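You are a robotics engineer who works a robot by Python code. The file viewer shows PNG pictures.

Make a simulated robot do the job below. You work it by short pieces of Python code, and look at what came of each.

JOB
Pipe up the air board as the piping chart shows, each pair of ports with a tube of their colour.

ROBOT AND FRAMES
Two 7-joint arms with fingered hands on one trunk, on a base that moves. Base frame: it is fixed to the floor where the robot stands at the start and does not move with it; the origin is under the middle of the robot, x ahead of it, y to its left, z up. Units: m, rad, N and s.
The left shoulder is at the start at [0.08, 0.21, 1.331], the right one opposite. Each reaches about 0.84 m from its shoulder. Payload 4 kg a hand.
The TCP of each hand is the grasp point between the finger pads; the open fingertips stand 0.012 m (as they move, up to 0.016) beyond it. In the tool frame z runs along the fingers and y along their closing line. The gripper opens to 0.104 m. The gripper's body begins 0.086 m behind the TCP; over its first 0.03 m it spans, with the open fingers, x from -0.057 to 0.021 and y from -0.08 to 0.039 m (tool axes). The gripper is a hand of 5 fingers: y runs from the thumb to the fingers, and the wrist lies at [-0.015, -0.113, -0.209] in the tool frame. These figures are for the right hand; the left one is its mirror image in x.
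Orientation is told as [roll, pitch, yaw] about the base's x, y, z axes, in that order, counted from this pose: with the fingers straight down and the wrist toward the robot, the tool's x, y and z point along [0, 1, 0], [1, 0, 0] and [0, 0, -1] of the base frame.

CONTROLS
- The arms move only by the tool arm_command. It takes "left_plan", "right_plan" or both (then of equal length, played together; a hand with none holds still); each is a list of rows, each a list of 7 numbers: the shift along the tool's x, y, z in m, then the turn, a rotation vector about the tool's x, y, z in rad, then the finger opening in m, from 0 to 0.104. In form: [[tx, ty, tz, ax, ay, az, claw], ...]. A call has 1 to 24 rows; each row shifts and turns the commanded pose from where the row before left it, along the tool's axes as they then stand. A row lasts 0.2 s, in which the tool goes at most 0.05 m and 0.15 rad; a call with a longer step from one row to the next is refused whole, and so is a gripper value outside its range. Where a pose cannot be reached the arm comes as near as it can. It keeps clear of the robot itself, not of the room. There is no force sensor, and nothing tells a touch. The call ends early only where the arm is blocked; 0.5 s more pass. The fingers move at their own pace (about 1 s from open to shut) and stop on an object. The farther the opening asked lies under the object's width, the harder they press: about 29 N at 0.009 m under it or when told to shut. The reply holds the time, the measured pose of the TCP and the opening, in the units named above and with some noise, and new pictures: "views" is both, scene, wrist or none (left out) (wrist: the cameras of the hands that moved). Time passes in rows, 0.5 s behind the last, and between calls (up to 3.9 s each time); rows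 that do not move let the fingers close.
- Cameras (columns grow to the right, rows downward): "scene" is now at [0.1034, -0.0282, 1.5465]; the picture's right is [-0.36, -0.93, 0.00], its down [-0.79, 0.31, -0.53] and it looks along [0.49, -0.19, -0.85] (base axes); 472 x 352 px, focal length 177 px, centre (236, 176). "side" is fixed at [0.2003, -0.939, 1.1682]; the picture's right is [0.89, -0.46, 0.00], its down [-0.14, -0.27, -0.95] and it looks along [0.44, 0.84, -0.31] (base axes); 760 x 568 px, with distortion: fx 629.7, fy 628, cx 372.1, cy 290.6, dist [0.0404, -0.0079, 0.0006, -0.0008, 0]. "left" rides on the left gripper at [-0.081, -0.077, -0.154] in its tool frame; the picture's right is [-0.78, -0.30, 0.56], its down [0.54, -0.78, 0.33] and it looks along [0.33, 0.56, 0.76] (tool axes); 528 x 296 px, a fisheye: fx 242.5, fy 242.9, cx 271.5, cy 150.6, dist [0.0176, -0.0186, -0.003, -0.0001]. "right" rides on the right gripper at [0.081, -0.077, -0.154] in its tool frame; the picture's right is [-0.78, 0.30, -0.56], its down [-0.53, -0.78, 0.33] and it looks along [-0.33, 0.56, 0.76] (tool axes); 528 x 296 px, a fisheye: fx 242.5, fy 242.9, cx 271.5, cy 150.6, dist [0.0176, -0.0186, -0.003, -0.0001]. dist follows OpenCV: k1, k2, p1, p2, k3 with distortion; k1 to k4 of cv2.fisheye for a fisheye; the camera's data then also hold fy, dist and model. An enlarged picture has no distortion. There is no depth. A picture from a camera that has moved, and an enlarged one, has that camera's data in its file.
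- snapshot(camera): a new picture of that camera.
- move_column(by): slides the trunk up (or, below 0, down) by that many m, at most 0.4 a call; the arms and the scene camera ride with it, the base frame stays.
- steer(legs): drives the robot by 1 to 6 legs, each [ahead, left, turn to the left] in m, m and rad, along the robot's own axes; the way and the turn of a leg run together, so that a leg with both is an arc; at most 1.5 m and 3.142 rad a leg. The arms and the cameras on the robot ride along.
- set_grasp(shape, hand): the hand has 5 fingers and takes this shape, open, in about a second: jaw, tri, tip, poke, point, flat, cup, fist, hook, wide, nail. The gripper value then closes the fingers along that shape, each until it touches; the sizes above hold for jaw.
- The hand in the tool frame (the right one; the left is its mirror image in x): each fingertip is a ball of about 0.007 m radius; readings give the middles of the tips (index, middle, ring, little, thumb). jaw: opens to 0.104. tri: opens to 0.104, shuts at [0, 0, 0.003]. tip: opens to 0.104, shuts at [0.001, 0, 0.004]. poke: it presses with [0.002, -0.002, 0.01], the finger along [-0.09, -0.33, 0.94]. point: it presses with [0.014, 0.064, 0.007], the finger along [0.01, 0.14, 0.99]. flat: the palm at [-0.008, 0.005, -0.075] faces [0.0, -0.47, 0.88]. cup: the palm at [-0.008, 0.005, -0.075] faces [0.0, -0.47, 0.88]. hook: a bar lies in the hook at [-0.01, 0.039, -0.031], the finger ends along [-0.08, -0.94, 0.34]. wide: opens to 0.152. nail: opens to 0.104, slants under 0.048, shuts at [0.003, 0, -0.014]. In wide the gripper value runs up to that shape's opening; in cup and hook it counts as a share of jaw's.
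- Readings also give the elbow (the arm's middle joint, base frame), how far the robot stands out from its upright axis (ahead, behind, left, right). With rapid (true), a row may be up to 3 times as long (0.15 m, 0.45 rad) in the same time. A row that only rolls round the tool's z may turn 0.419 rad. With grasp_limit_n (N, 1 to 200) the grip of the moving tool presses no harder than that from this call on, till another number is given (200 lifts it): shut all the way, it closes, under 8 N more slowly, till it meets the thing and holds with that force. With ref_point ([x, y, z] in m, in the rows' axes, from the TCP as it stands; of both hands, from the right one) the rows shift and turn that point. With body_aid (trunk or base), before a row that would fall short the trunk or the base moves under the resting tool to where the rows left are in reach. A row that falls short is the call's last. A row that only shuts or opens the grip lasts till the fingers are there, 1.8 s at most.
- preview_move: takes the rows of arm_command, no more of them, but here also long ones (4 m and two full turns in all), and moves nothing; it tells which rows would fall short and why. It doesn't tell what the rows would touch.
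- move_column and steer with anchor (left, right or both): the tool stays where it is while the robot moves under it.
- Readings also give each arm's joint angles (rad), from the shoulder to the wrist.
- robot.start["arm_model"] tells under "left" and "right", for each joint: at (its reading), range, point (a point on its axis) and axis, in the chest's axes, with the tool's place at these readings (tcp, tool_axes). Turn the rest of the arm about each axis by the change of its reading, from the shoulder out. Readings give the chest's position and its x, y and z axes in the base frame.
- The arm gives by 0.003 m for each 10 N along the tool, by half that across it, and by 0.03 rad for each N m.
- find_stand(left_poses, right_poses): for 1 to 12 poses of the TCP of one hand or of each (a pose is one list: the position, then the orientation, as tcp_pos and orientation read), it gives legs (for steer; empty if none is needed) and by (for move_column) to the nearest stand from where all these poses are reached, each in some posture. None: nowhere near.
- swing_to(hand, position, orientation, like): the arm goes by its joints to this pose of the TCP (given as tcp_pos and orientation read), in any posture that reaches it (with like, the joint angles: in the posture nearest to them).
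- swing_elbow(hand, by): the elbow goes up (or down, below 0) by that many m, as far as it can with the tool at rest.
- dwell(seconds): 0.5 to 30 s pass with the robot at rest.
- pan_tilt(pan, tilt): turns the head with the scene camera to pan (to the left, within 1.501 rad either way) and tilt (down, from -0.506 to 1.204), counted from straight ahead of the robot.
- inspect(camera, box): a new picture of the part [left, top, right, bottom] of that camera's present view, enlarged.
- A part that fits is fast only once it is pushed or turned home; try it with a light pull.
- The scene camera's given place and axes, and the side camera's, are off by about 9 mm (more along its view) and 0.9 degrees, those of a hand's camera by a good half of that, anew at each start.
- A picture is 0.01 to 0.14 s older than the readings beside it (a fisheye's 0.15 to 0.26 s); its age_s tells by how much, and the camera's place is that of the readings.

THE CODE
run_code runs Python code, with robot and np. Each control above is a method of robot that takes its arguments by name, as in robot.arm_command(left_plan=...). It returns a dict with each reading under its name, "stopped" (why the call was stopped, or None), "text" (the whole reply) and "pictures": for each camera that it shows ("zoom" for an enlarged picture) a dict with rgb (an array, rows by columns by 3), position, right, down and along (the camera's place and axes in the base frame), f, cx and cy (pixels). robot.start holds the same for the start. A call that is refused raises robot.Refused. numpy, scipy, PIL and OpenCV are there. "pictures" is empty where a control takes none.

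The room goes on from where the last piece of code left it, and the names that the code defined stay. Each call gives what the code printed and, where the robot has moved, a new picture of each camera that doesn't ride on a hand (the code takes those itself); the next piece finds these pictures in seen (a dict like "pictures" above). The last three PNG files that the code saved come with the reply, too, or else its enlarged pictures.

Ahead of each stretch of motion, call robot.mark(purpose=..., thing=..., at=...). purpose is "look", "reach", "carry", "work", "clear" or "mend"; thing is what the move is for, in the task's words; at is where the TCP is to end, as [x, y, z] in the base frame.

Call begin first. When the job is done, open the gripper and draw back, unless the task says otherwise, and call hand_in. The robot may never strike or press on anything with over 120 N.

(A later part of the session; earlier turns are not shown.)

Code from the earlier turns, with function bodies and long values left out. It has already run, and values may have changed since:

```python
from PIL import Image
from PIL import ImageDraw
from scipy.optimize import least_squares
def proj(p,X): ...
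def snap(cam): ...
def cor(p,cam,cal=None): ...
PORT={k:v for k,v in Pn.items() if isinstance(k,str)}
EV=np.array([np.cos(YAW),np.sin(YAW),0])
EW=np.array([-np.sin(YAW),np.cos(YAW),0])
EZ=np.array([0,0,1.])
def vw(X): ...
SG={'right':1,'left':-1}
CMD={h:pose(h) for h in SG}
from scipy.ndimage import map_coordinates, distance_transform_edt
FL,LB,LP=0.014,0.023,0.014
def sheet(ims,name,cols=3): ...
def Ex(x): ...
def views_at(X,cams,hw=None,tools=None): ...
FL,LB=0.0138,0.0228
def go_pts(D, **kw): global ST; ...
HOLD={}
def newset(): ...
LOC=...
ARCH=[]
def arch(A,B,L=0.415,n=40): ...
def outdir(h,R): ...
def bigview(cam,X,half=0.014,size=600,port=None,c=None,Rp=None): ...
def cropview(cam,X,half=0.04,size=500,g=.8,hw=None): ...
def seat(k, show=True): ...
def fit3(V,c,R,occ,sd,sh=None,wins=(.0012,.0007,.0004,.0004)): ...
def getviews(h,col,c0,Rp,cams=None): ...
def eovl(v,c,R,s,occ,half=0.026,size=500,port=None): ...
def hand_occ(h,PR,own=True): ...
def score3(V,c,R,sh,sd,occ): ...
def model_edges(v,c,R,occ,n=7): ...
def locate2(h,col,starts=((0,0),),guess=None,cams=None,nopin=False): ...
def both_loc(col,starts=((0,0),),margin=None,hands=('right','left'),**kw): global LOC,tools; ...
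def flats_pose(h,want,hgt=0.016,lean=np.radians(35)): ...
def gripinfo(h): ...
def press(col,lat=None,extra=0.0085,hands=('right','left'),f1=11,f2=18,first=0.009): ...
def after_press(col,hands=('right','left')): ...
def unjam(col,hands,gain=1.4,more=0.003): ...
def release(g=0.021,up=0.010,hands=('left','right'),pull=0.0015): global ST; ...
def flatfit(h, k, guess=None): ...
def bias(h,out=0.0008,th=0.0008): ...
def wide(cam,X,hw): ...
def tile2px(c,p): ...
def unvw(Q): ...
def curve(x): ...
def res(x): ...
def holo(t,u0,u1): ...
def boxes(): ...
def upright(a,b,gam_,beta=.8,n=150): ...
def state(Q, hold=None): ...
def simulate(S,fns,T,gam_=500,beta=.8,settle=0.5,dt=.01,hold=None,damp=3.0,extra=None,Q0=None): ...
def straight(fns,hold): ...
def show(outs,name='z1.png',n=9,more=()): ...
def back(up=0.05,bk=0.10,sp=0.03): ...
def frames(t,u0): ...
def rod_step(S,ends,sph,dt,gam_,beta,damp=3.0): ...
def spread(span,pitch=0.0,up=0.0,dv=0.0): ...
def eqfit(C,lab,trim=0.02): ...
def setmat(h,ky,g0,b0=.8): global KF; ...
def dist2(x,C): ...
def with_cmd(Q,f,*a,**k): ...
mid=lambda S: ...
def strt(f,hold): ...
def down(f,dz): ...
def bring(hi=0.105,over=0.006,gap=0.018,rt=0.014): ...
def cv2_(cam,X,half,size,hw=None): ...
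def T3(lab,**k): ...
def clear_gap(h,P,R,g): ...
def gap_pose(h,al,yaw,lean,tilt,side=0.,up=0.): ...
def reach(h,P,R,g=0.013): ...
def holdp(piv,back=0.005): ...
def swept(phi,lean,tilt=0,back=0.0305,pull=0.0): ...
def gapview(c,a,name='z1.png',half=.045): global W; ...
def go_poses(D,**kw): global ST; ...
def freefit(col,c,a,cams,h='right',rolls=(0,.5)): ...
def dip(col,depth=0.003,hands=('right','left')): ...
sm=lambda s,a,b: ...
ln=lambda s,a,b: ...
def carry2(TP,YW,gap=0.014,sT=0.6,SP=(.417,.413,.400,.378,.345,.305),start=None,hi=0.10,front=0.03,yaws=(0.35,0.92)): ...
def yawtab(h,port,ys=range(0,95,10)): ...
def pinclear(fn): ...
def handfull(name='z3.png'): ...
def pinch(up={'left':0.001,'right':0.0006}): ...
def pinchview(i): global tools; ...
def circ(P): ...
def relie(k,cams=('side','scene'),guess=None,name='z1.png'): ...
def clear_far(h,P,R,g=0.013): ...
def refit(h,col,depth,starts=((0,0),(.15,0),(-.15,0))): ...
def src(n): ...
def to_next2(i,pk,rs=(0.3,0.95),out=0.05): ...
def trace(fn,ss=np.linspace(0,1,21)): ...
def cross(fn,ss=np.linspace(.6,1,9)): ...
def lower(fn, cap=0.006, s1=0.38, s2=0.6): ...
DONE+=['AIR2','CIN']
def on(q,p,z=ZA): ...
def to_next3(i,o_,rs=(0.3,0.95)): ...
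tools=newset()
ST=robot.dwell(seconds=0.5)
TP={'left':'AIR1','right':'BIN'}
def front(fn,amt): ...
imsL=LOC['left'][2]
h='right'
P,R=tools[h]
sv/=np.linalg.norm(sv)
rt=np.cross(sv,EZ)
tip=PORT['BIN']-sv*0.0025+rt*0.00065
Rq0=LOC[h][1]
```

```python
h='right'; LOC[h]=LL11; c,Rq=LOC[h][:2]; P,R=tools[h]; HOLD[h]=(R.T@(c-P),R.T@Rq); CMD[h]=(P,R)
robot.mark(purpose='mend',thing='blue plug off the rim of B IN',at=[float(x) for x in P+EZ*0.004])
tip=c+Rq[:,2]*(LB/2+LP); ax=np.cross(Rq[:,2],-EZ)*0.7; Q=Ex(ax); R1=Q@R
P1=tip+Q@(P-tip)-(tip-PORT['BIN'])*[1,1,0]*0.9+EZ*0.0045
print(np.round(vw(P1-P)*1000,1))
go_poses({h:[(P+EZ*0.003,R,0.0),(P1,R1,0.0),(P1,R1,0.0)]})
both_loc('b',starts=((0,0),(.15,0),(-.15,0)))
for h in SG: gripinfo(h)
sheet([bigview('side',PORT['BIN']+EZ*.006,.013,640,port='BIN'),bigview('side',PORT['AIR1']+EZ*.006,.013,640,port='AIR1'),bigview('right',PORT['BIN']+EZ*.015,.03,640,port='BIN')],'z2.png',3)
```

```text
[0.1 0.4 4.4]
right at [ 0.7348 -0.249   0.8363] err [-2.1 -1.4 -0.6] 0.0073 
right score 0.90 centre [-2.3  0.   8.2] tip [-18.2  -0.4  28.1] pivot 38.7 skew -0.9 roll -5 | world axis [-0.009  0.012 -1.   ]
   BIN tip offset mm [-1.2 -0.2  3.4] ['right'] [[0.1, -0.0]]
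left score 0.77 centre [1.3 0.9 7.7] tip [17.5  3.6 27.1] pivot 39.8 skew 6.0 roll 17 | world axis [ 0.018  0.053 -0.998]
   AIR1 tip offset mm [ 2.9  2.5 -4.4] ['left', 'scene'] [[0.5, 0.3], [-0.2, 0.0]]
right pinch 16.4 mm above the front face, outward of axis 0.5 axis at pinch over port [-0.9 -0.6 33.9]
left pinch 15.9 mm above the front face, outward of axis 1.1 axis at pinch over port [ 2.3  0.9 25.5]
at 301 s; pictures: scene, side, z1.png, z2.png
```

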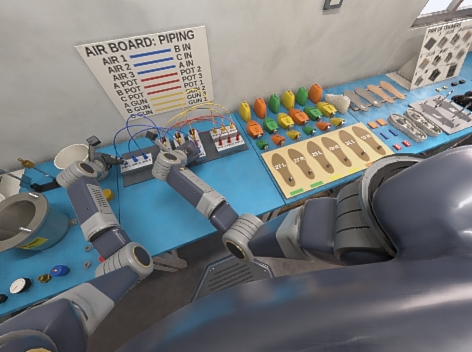

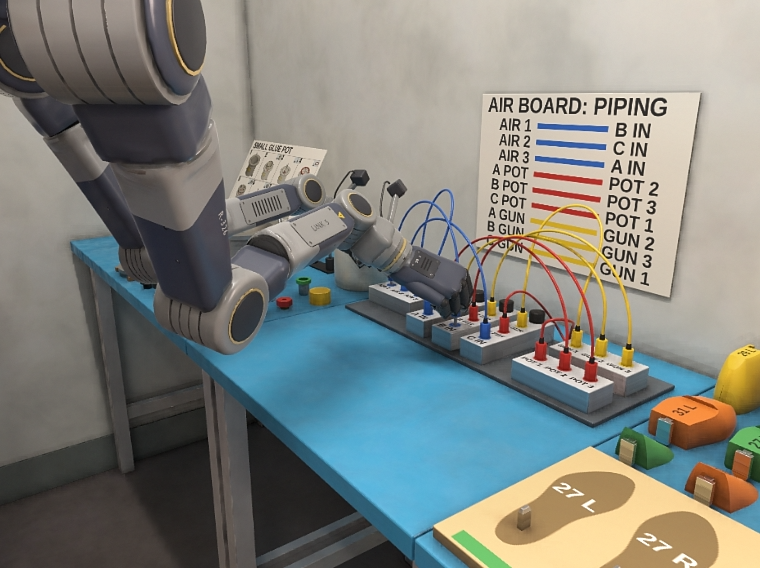

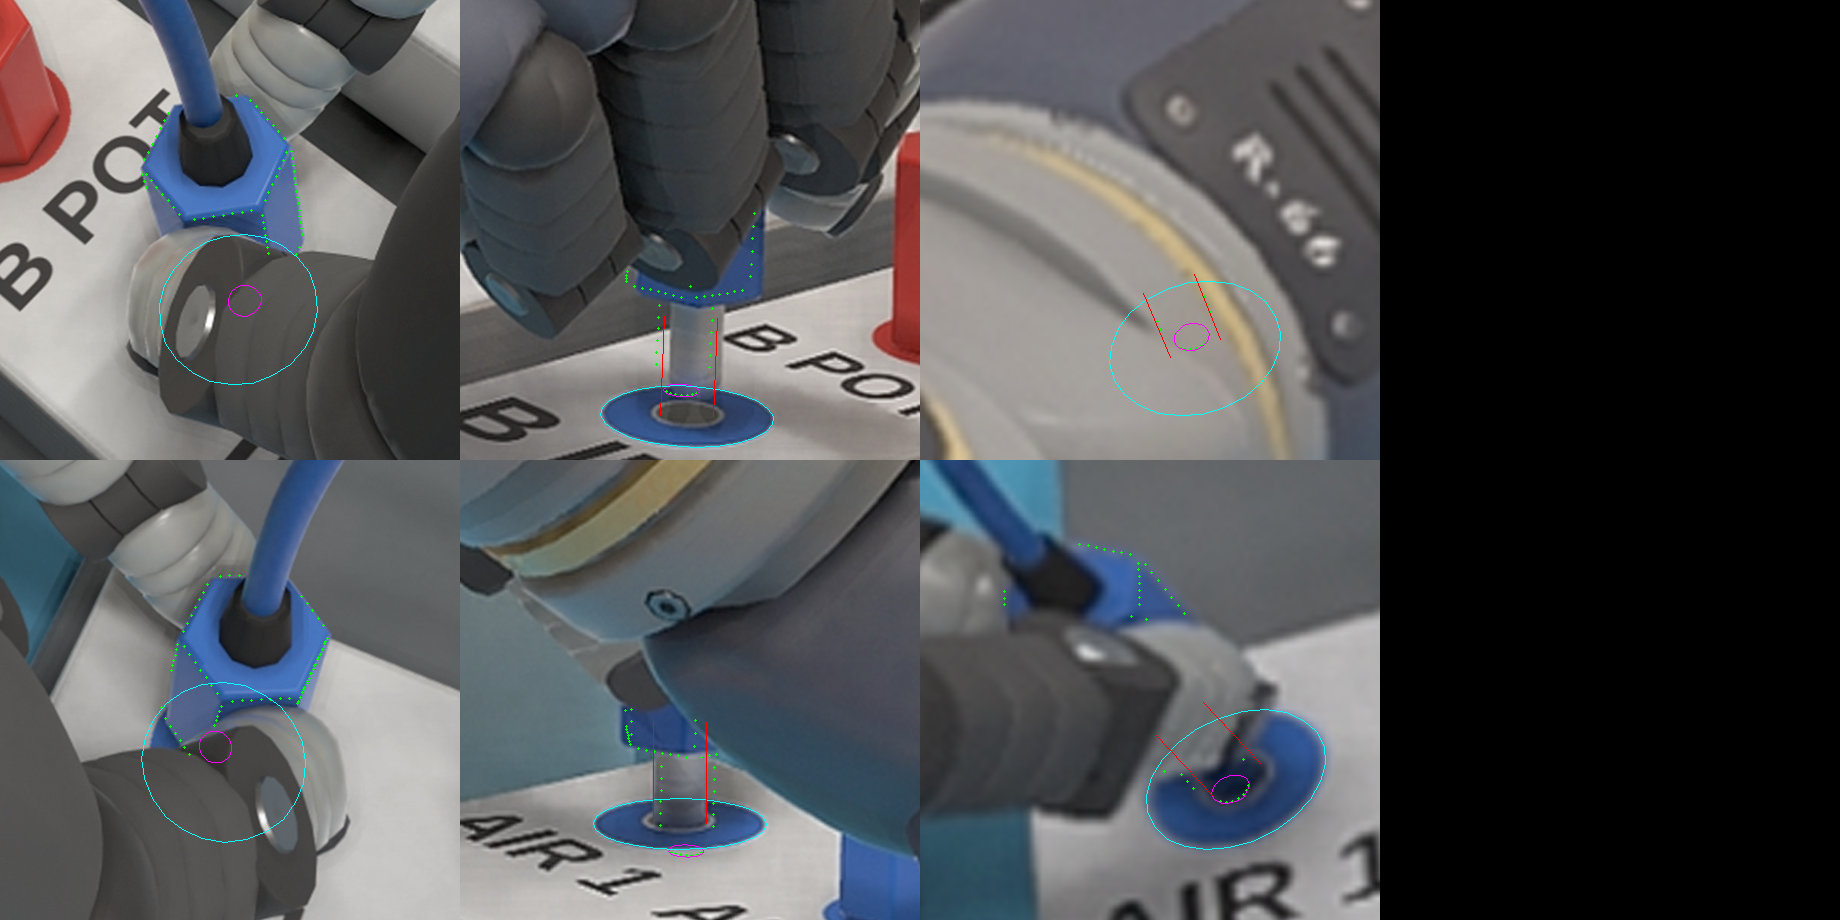

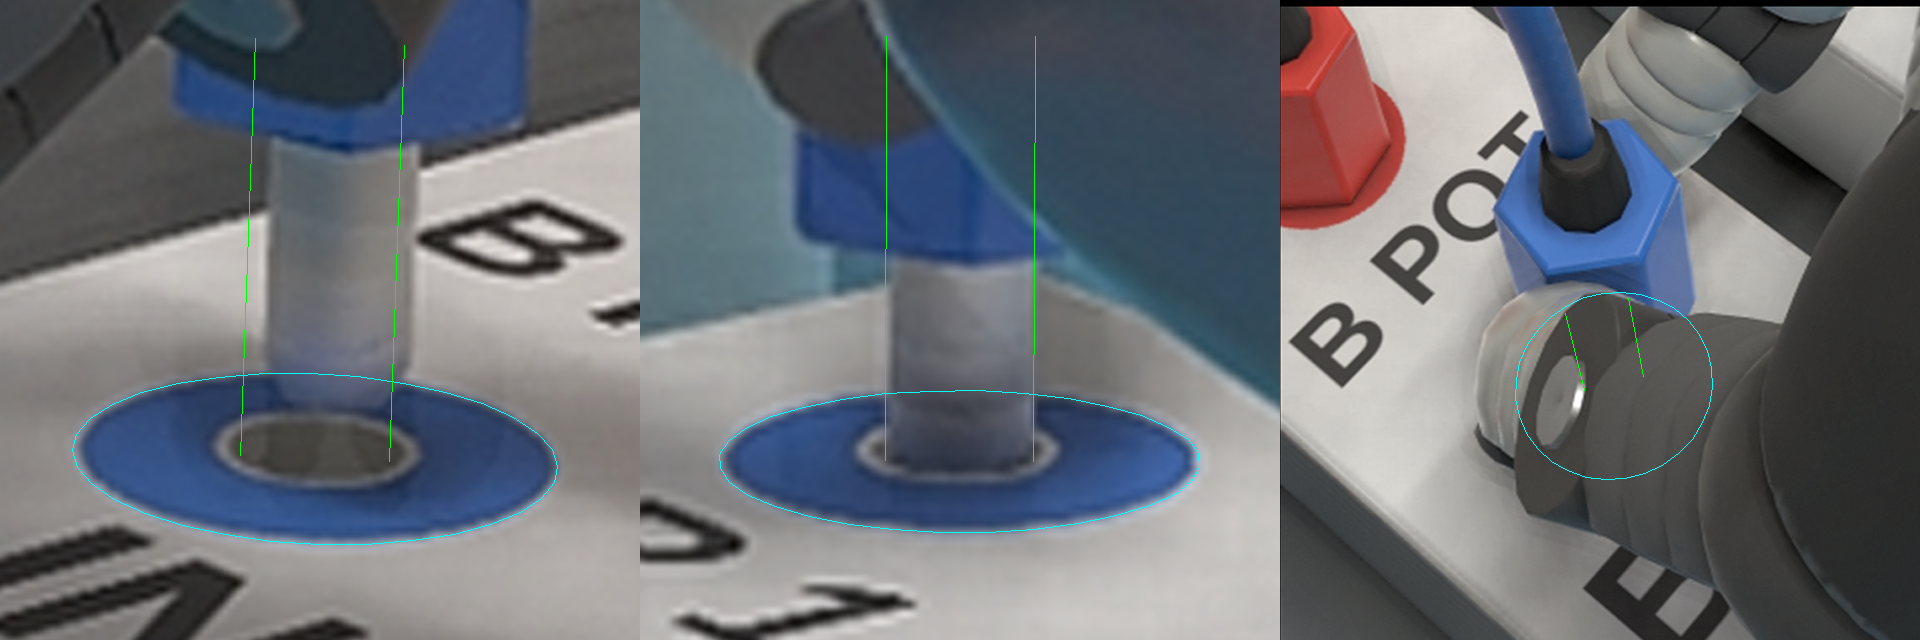

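```python
def ringshift(cam,k,half=0.016,size=560):
    q=cropview(cam,PORT[k],half,size,g=1.0); im=q['rgb'].astype(float); an=np.linspace(0,2*np.pi,120,endpoint=False); U=np.c_[np.cos(an),np.sin(an),0*an]
    S=(im.max(2)-im.min(2))/(im.max(2)+8); rr=np.linspace(.0068,.0135,68); pts=[]
    for u in U:
        px=proj(q,PORT[k]+np.outer(rr,u)); s=map_coordinates(S,px[:,::-1].T,order=1,mode='nearest')
        if s[-8:].mean()<0.2 and s[:6].mean()>0.4:
            th=(s[-8:].mean()+s[:12].max())/2; j=np.where(s>th)[0].max(); pts.append(u*(rr[j]+.00005))
    pts=np.array(pts); f=lambda x:(np.linalg.norm(pts[:,:2]-x,axis=1)-0.0098)/.0002
    x=least_squares(f,[0,0],loss='cauchy',x_scale=.001).x; d=np.r_[x,0]
    I=Image.fromarray(q['rgb']); dr=ImageDraw.Draw(I)
    dr.line([tuple(p) for p in proj(q,PORT[k]+0.0098*U)],fill='cyan'); dr.line([tuple(p) for p in proj(q,PORT[k]+d+0.0098*U)],fill='lime')
    print(cam,k,'n',len(pts),'inl %.2f'%np.mean(abs(f(x))<1),'seen-model mm',np.round(vw(d)*1000,2)); return d,I
o=[ringshift('right',k) for k in('BPOT','AIN','APOT')]+[ringshift('left',k) for k in('AIR2','AIR3')]
sheet([x[1] for x in o],'z2.png',3)
```

```text
right BPOT n 101 inl 0.58 seen-model mm [0.65 0.39 0.  ]
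right AIN n 104 inl 0.61 seen-model mm [0.82 0.57 0.  ]
right APOT n 75 inl 0.67 seen-model mm [0.81 0.66 0.  ]
left AIR2 n 96 inl 0.56 seen-model mm [ 1.1  -0.26  0.  ]
left AIR3 n 104 inl 0.54 seen-model mm [ 0.98 -0.41  0.  ]
at 301 s; pictures: z2.png
```

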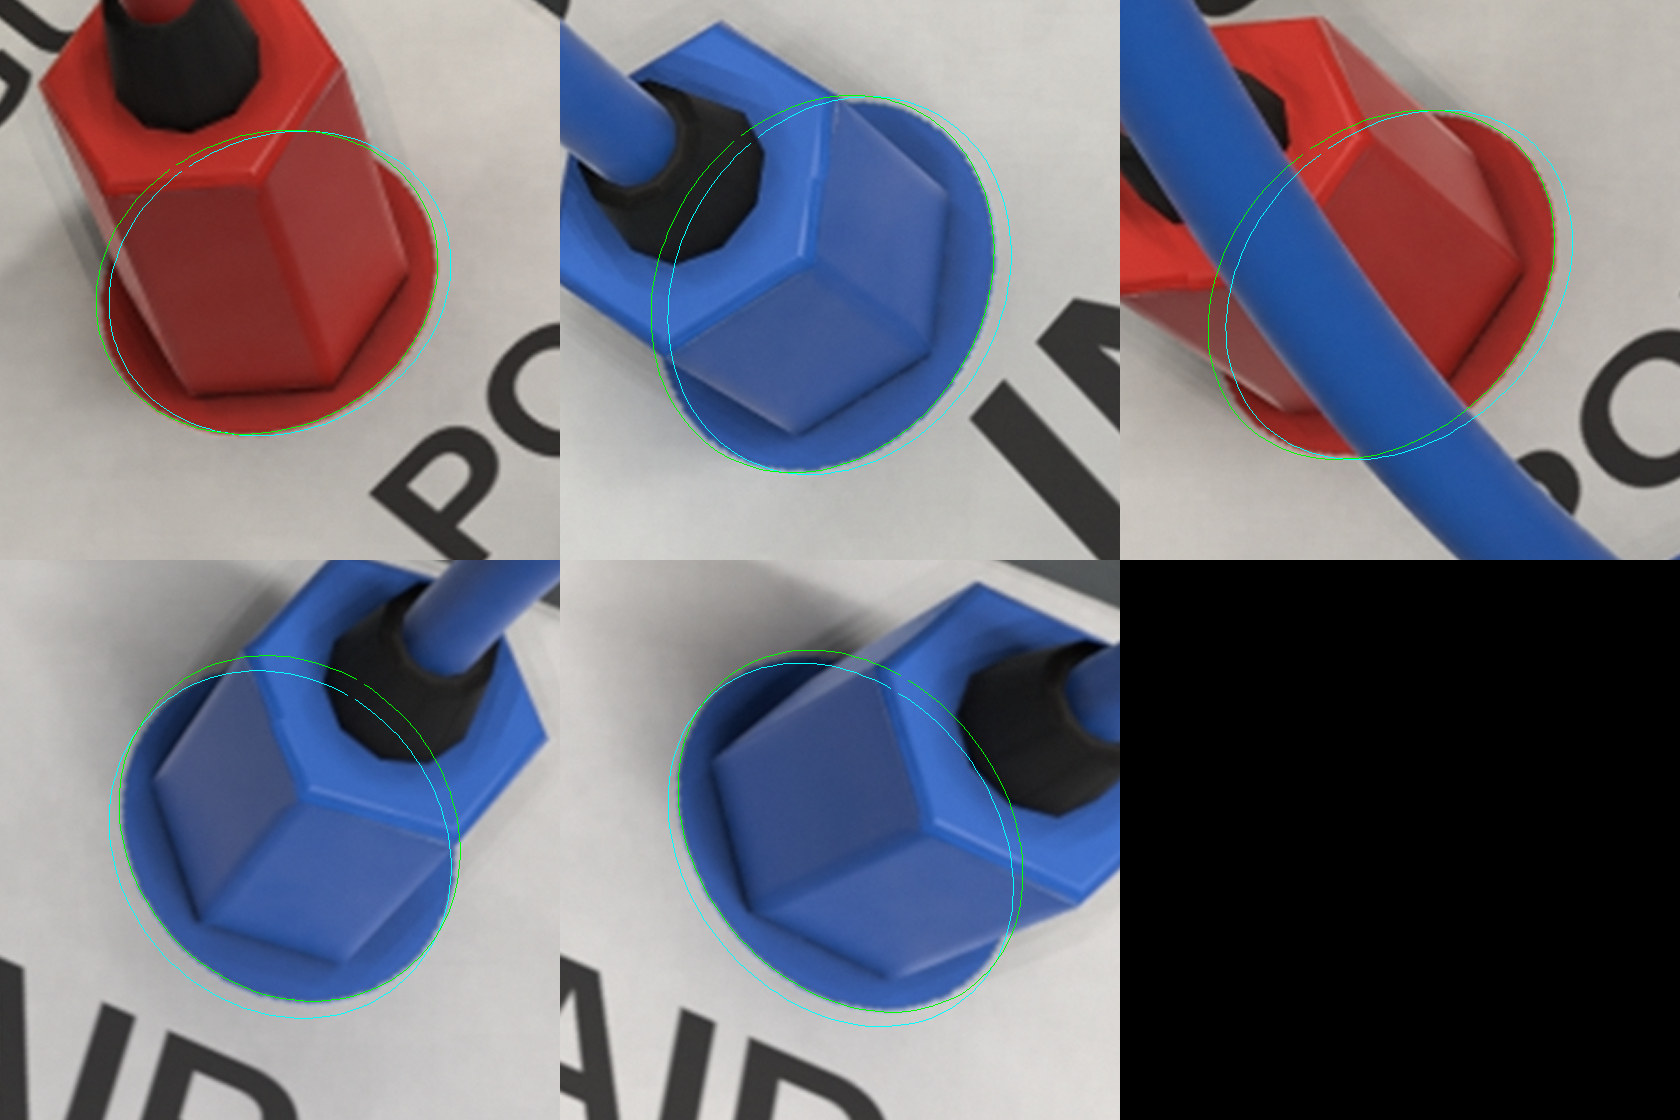

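```python
def topat(h,zface,ks):
    # top face centre of the held plug over its port, from the hand camera's ray and a known height
    c,Rq=LOC[h][:2]; T=c-Rq[:,2]*LB/2; v=views_at(T,[h],tools=tools)[0]; d=T-v['position']; z=PORT[TP[h]][2]+zface+LB
    X=v['position']+d*(z-v['position'][2])/d[2]; s=np.mean([ringshift(h,k)[0] for k in ks],0); o=X-s-PORT[TP[h]]; print(h,'top over port',np.round(vw(o)*1000,1)); return o
topat('left',0.0105,['AIR2']); topat('right',0.0163,['BPOT'])
h='right'; P=tools[h][0]; CMD[h]=tools[h]; s=EV*0.0006+EW*0.0018
robot.mark(purpose='work',thing='blue tube plugs into AIR 1 and B IN',at=[float(x) for x in P+s-EZ*0.016])
go_pts({h:[P+s-EZ*0.0008,P+s-EZ*0.003,P+s-EZ*0.0065]}); print(ST['right_fingertips'][0::4])
both_loc('b',starts=((0,0),(.15,0),(-.15,0)))
for h in SG: gripinfo(h)
sheet([bigview('side',PORT['BIN']+EZ*.006,.013,640,port='BIN'),bigview('side',PORT['AIR1']+EZ*.006,.013,640,port='AIR1'),bigview('right',PORT['BIN']+EZ*.015,.03,640,port='BIN')],'z2.png',3)
```

```text
left AIR2 n 96 inl 0.56 seen-model mm [ 1.1  -0.26  0.  ]
left top over port [ 0.7  0.8 33.3]
right BPOT n 101 inl 0.58 seen-model mm [0.65 0.4  0.  ]
right top over port [-1.  -1.4 39.1]
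right at [ 0.7348 -0.2461  0.8296] err mm [-0.9  0.5 -0.8] rot [ 0.001 -0.002  0.001] open 0.0073 
[[0.0009, 0.0144, 0.0053], [0.0, -0.0132, 0.0028]]
right score 0.83 centre [-2.3  0.4  8.4] tip [-18.3  -0.   28.1] pivot 39.1 skew -0.9 roll -6 | world axis [-0.013  0.007 -1.   ]
   BIN tip offset mm [-0.3  1.8 -2.8] ['right'] [[0.0, 0.0]]
left score 0.73 centre [1.5 1.  7.9] tip [17.3  4.1 27.5] pivot 38.9 skew 7.1 roll 16 | world axis [ 0.042  0.053 -0.998]
   AIR1 tip offset mm [ 3.4  2.4 -4.5] ['left', 'scene'] [[0.6, 0.1], [-0.1, 0.1]]
right pinch 16.5 mm above the front face, outward of axis 0.6 axis at pinch over port [ 0.1  1.6 27.7]
left pinch 16.3 mm above the front face, outward of axis 1.4 axis at pinch over port [ 2.1  0.8 25.7]
at 302 s; pictures: scene, side, z1.png, z2.png
```

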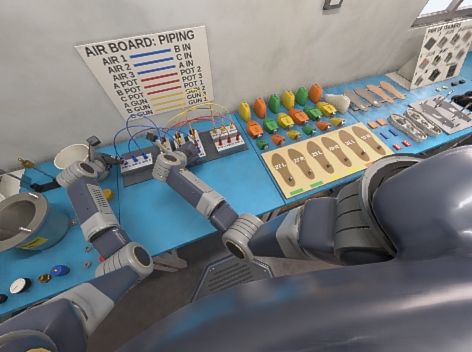

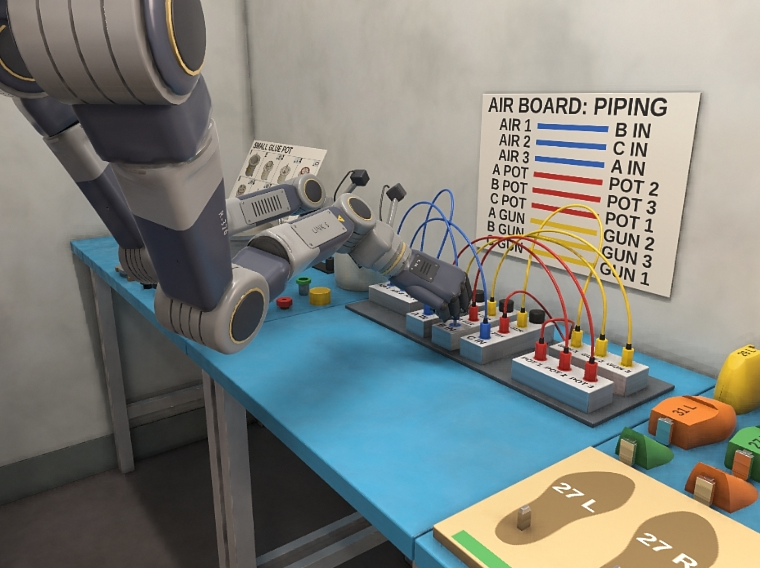

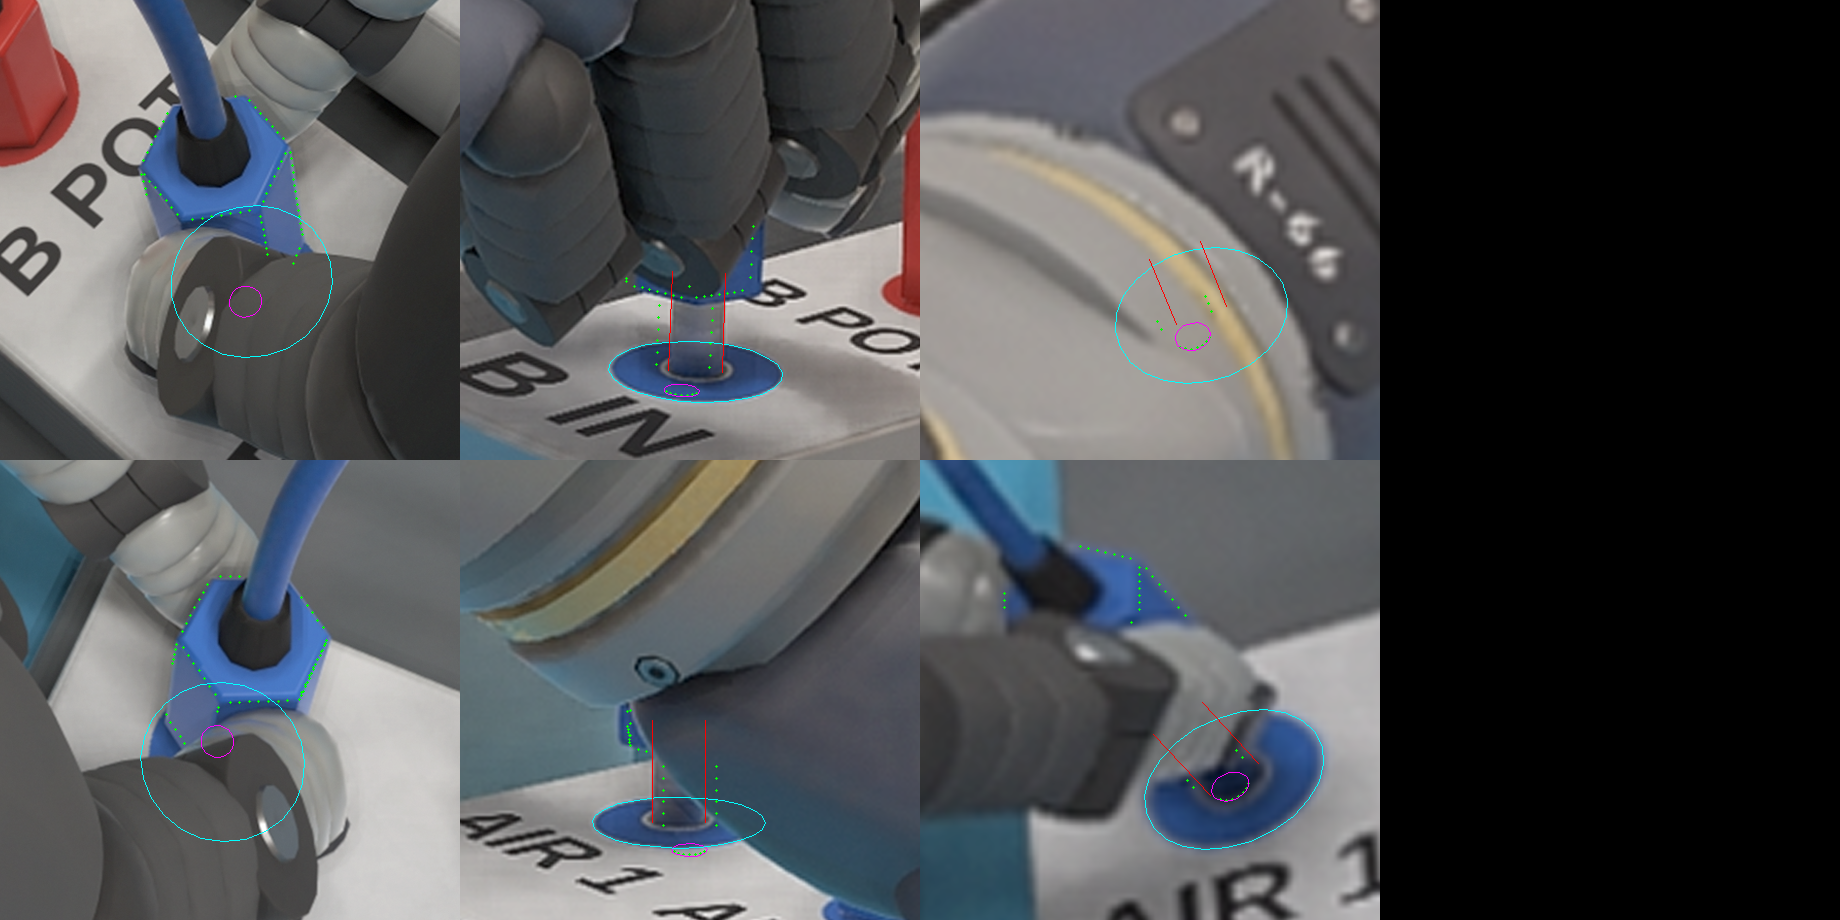

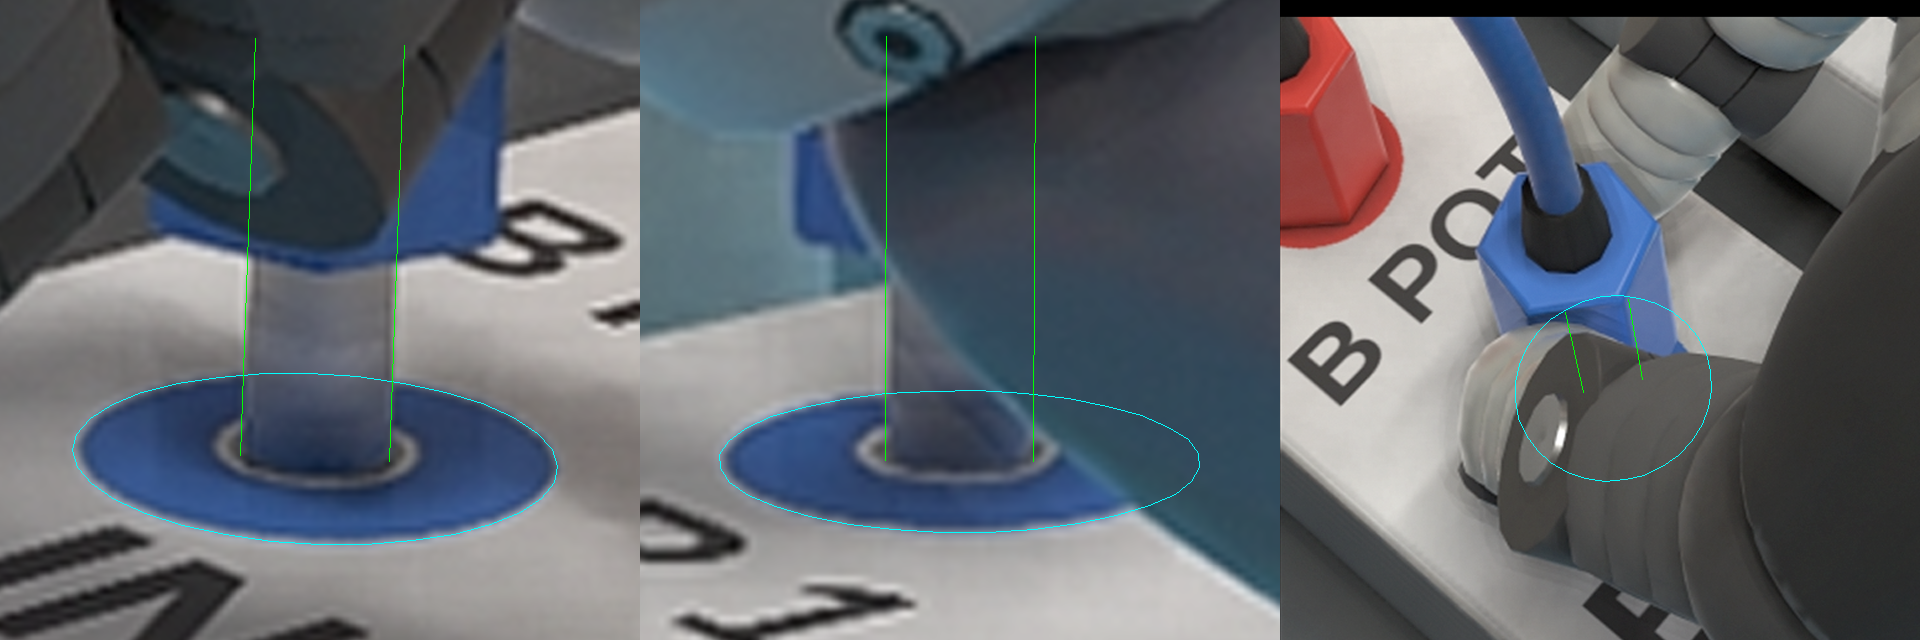

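```python
oL=topat('left',0.0105,['AIR2']); oR=topat('right',0.0109,['BPOT'])
lat={}
for h,o,out,th,dep in(('left',oL,0.0018,0.0007,0.0035),('right',oR,0.0016,0.0006,0.0031)):
    R=tools[h][1]; y=R[:,1]*[1,1,0]; y/=np.linalg.norm(y); lat[h]=-o*[1,1,0]*0.8+outdir(h,R)*out-y*th
    L_=list(LOC[h]); L_[3]=np.array([0,0,-dep]); LOC[h]=tuple(L_)
print({h:np.round(vw(l)*1000,1) for h,l in lat.items()})
press('b',lat=lat,extra=0.009)
sheet([bigview('side',PORT['BIN']+EZ*.006,.013,640,port='BIN'),bigview('side',PORT['AIR1']+EZ*.006,.013,640,port='AIR1'),bigview('scene',PORT['AIR1']+EZ*.006,.02,640,port='AIR1')],'z2.png',3)
```

```text
left AIR2 n 94 inl 0.64 seen-model mm [ 0.96 -0.45  0.  ]
left top over port [ 0.4  0.8 33.3]
right BPOT n 104 inl 0.49 seen-model mm [-0.38  1.66  0.  ]
right top over port [ 0.7 -0.2 33.7]
{'left': array([-1.9,  0.3,  0. ]), 'right': array([-2.2,  0.1,  0. ])}
right at [ 0.7345 -0.2465  0.8232] err mm [ 1.1 -0.   1.8] rot [ 0.002 -0.006 -0.001] open 0.0097 
left at [ 0.7887 -0.0015  0.8248] err mm [0.3 0.8 5. ] rot [ 0.001 -0.008  0.002] open 0.01 
right at [ 0.7343 -0.2475  0.8182] err mm [ 0.9 -1.   6.7] rot [ 0.002 -0.012  0.   ] open 0.0092 
left at [ 0.7897 -0.0005  0.8199] err mm [1.2 1.8 9.6] rot [ 0.002 -0.017  0.002] open 0.0096 
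[[-0.0024, 0.0111, 0.0035], [-0.0032, -0.0125, 0.0015]] [[0.0013, 0.0122, 0.0037], [0.0035, -0.0113, 0.0031]]
right tips over port [array([  2.9, -10.9,  15.7]), array([-5.4, 11.2, 17.4])]
left tips over port [array([ 9.5,  9.4, 17.5]), array([-8.9, -5.2, 20.6])]
right score 0.83 centre [-0.6  1.7  6.4] tip [-17.    1.2  25.8] pivot 40.3 skew -0.9 roll -25 | world axis [-0.023 -0.    -1.   ]
   BIN tip offset mm [ -1.7  -1.1 -13. ] ['right'] [[0.1, -0.0]]
left score 0.86 centre [-1.8 -1.1  5.1] tip [13.8 -1.6 25.1] pivot 37.9 skew -1.0 roll 20 | world axis [-0.04  -0.053 -0.998]
   AIR1 tip offset mm [-0.6 -0.2 -8.9] ['left', 'scene'] [[0.1, -0.2], [0.0, 0.1]]
at 305 s; pictures: scene, side, z1.png, z2.png
```

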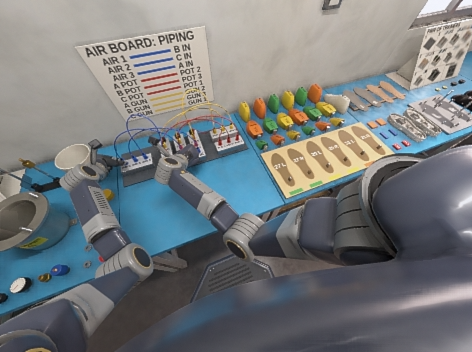

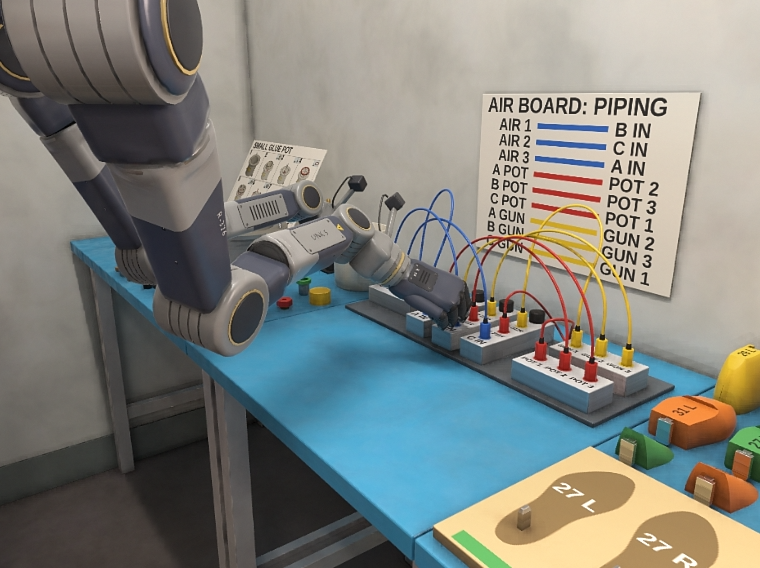

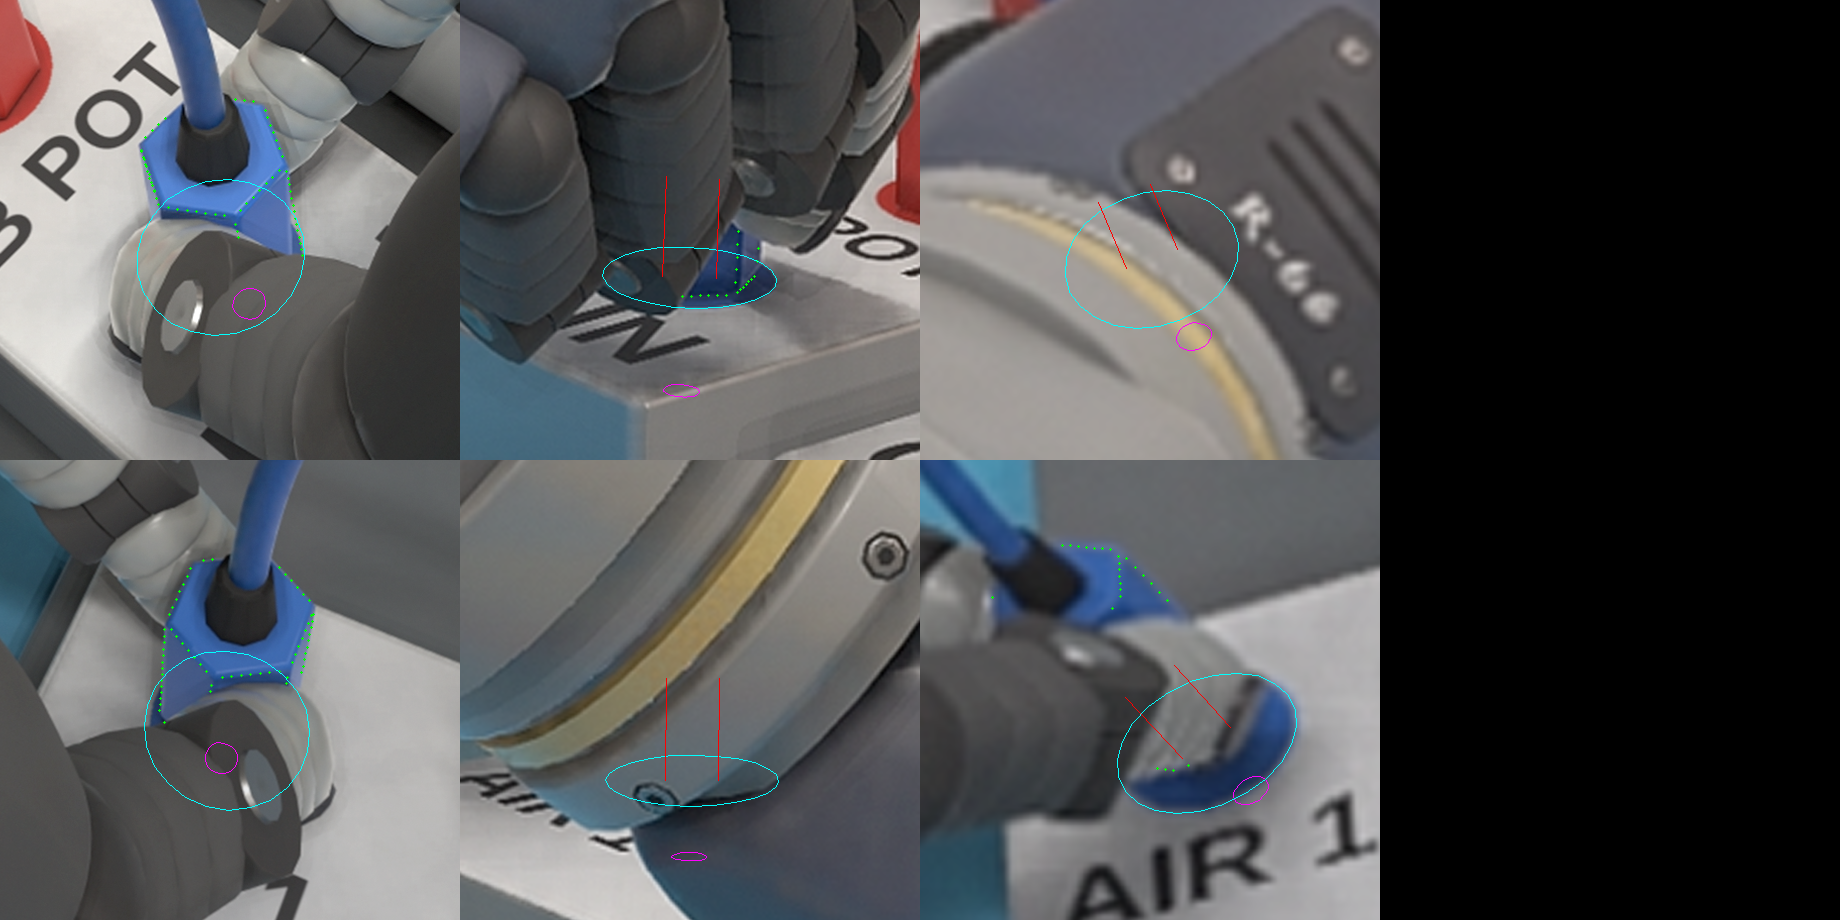

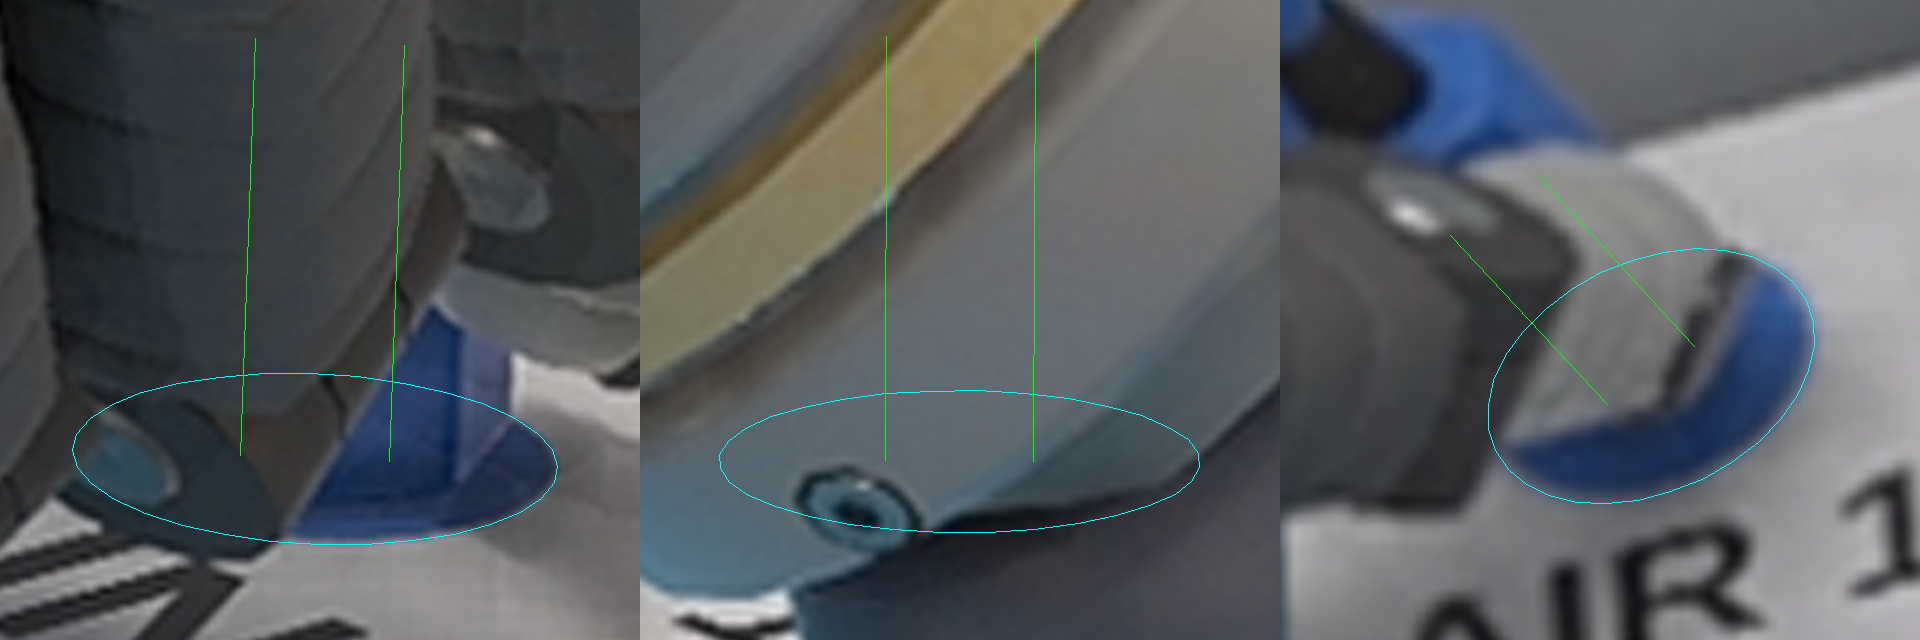

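```python
topat('left',0.0051,['AIR2']); topat('right',0.001,['BPOT'])
unjam('b',('left',),gain=1.5,more=0.002); gripinfo('left')
```

```text
left AIR2 n 101 inl 0.55 seen-model mm [ 0.6 -0.2  0. ]
left top over port [ 0.3  1.9 27.9]
right BPOT n 101 inl 0.45 seen-model mm [-1.09  0.81  0.  ]
right top over port [ 0.2 -1.9 23.8]
left shift [-1.6 -2.1 -0. ] rest 4.1
left at [ 0.7877 -0.001   0.8164] err mm [ 0.9  3.5 10.8] rot [ 0.002 -0.02   0.006] open 0.0092 
[[-0.0024, 0.0111, 0.0035], [-0.0024, -0.0115, 0.003]] [[0.0013, 0.0122, 0.0037], [0.0022, -0.0118, 0.0031]]
left tips over port [array([ 8.4,  9.3, 13.4]), array([-9.1, -5.1, 14.8])]
left score 0.83 centre [-1.4 -0.2  5.8] tip [15.8 -0.  24.5] pivot 42.6 skew 0.4 roll 20 | world axis [-0.071  0.027 -0.997]
   AIR1 tip offset mm [ -1.7   2.1 -13.9] ['left', 'scene'] [[-0.5, 0.2], [0.1, -0.1]]
left pinch 14.0 mm above the front face, outward of axis 1.0 axis at pinch over port [ 0.2  1.3 14. ]
at 306 s; pictures: scene, side, z1.png
```

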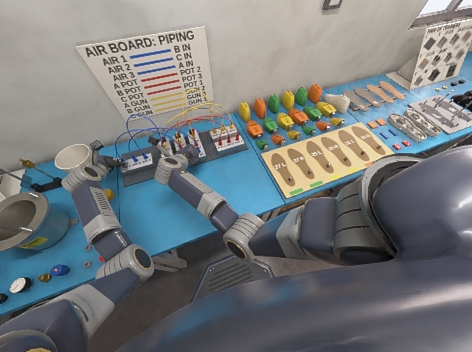

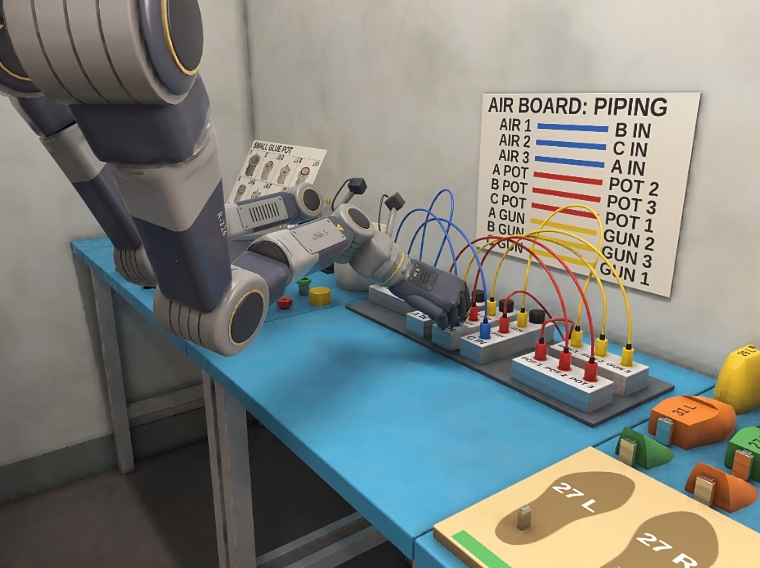

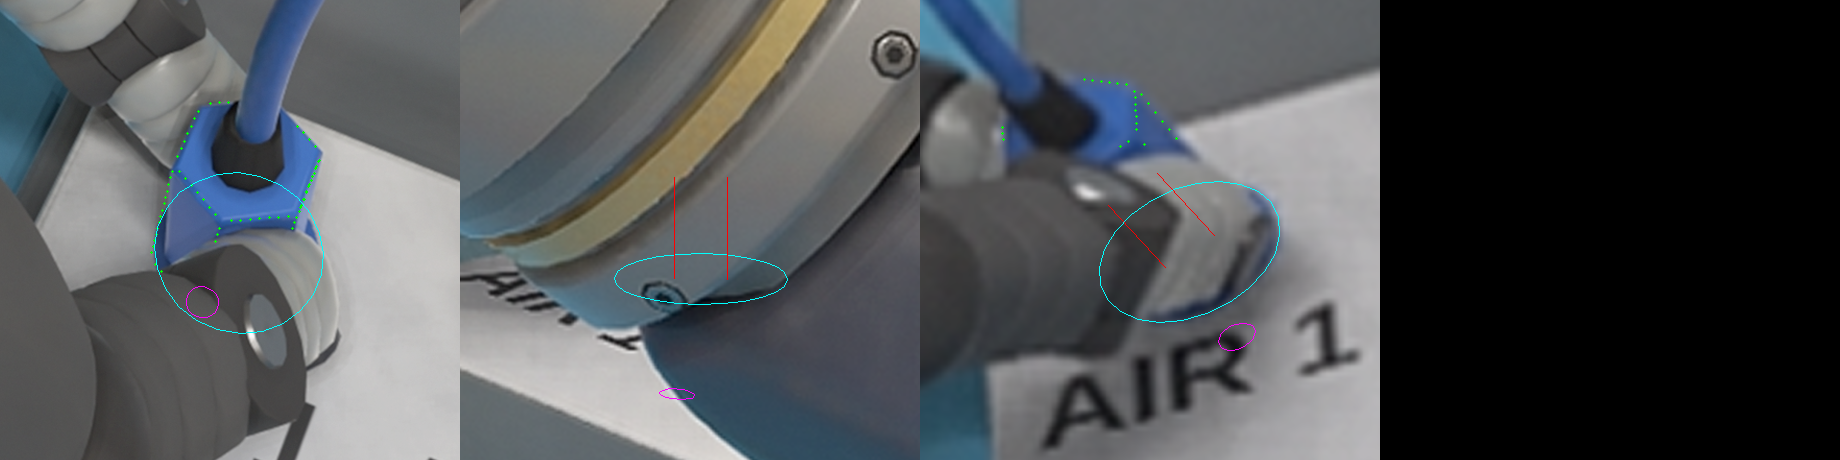

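```python
robot.mark(purpose='clear',thing='blue tube AIR 1 - B IN',at=[float(x) for x in tools['right'][0]+EZ*0.013])
release(up=0.013)
DONE+=['AIR1','BIN']; ARCH.append(arch(PORT['AIR1'],PORT['BIN']))
tools=newset()
sheet([seat('BIN'),seat('AIR1')],'z1.png',2)
sheet([bigview('side',PORT['BIN']+EZ*.006,.013,640,port='BIN'),bigview('side',PORT['AIR1']+EZ*.006,.013,640,port='AIR1'),bigview('scene',PORT['AIR1']+EZ*.006,.02,640,port='AIR1')],'z2.png',3); handfull()
```

```text
left 0.02 [array([ 9.2, 16.8, 23.8]), array([-17.9,  -5.5,  26.6])] 
right 0.0191 [array([  1.1, -14.1,  27.9]), array([-14.3,  16.1,  27.3])] 
BIN gap mm 6.2  fit 0.72
AIR1 gap mm 3.2  fit 0.70
at 308 s; pictures: scene, side, z1.png, z2.png, z3.png
```

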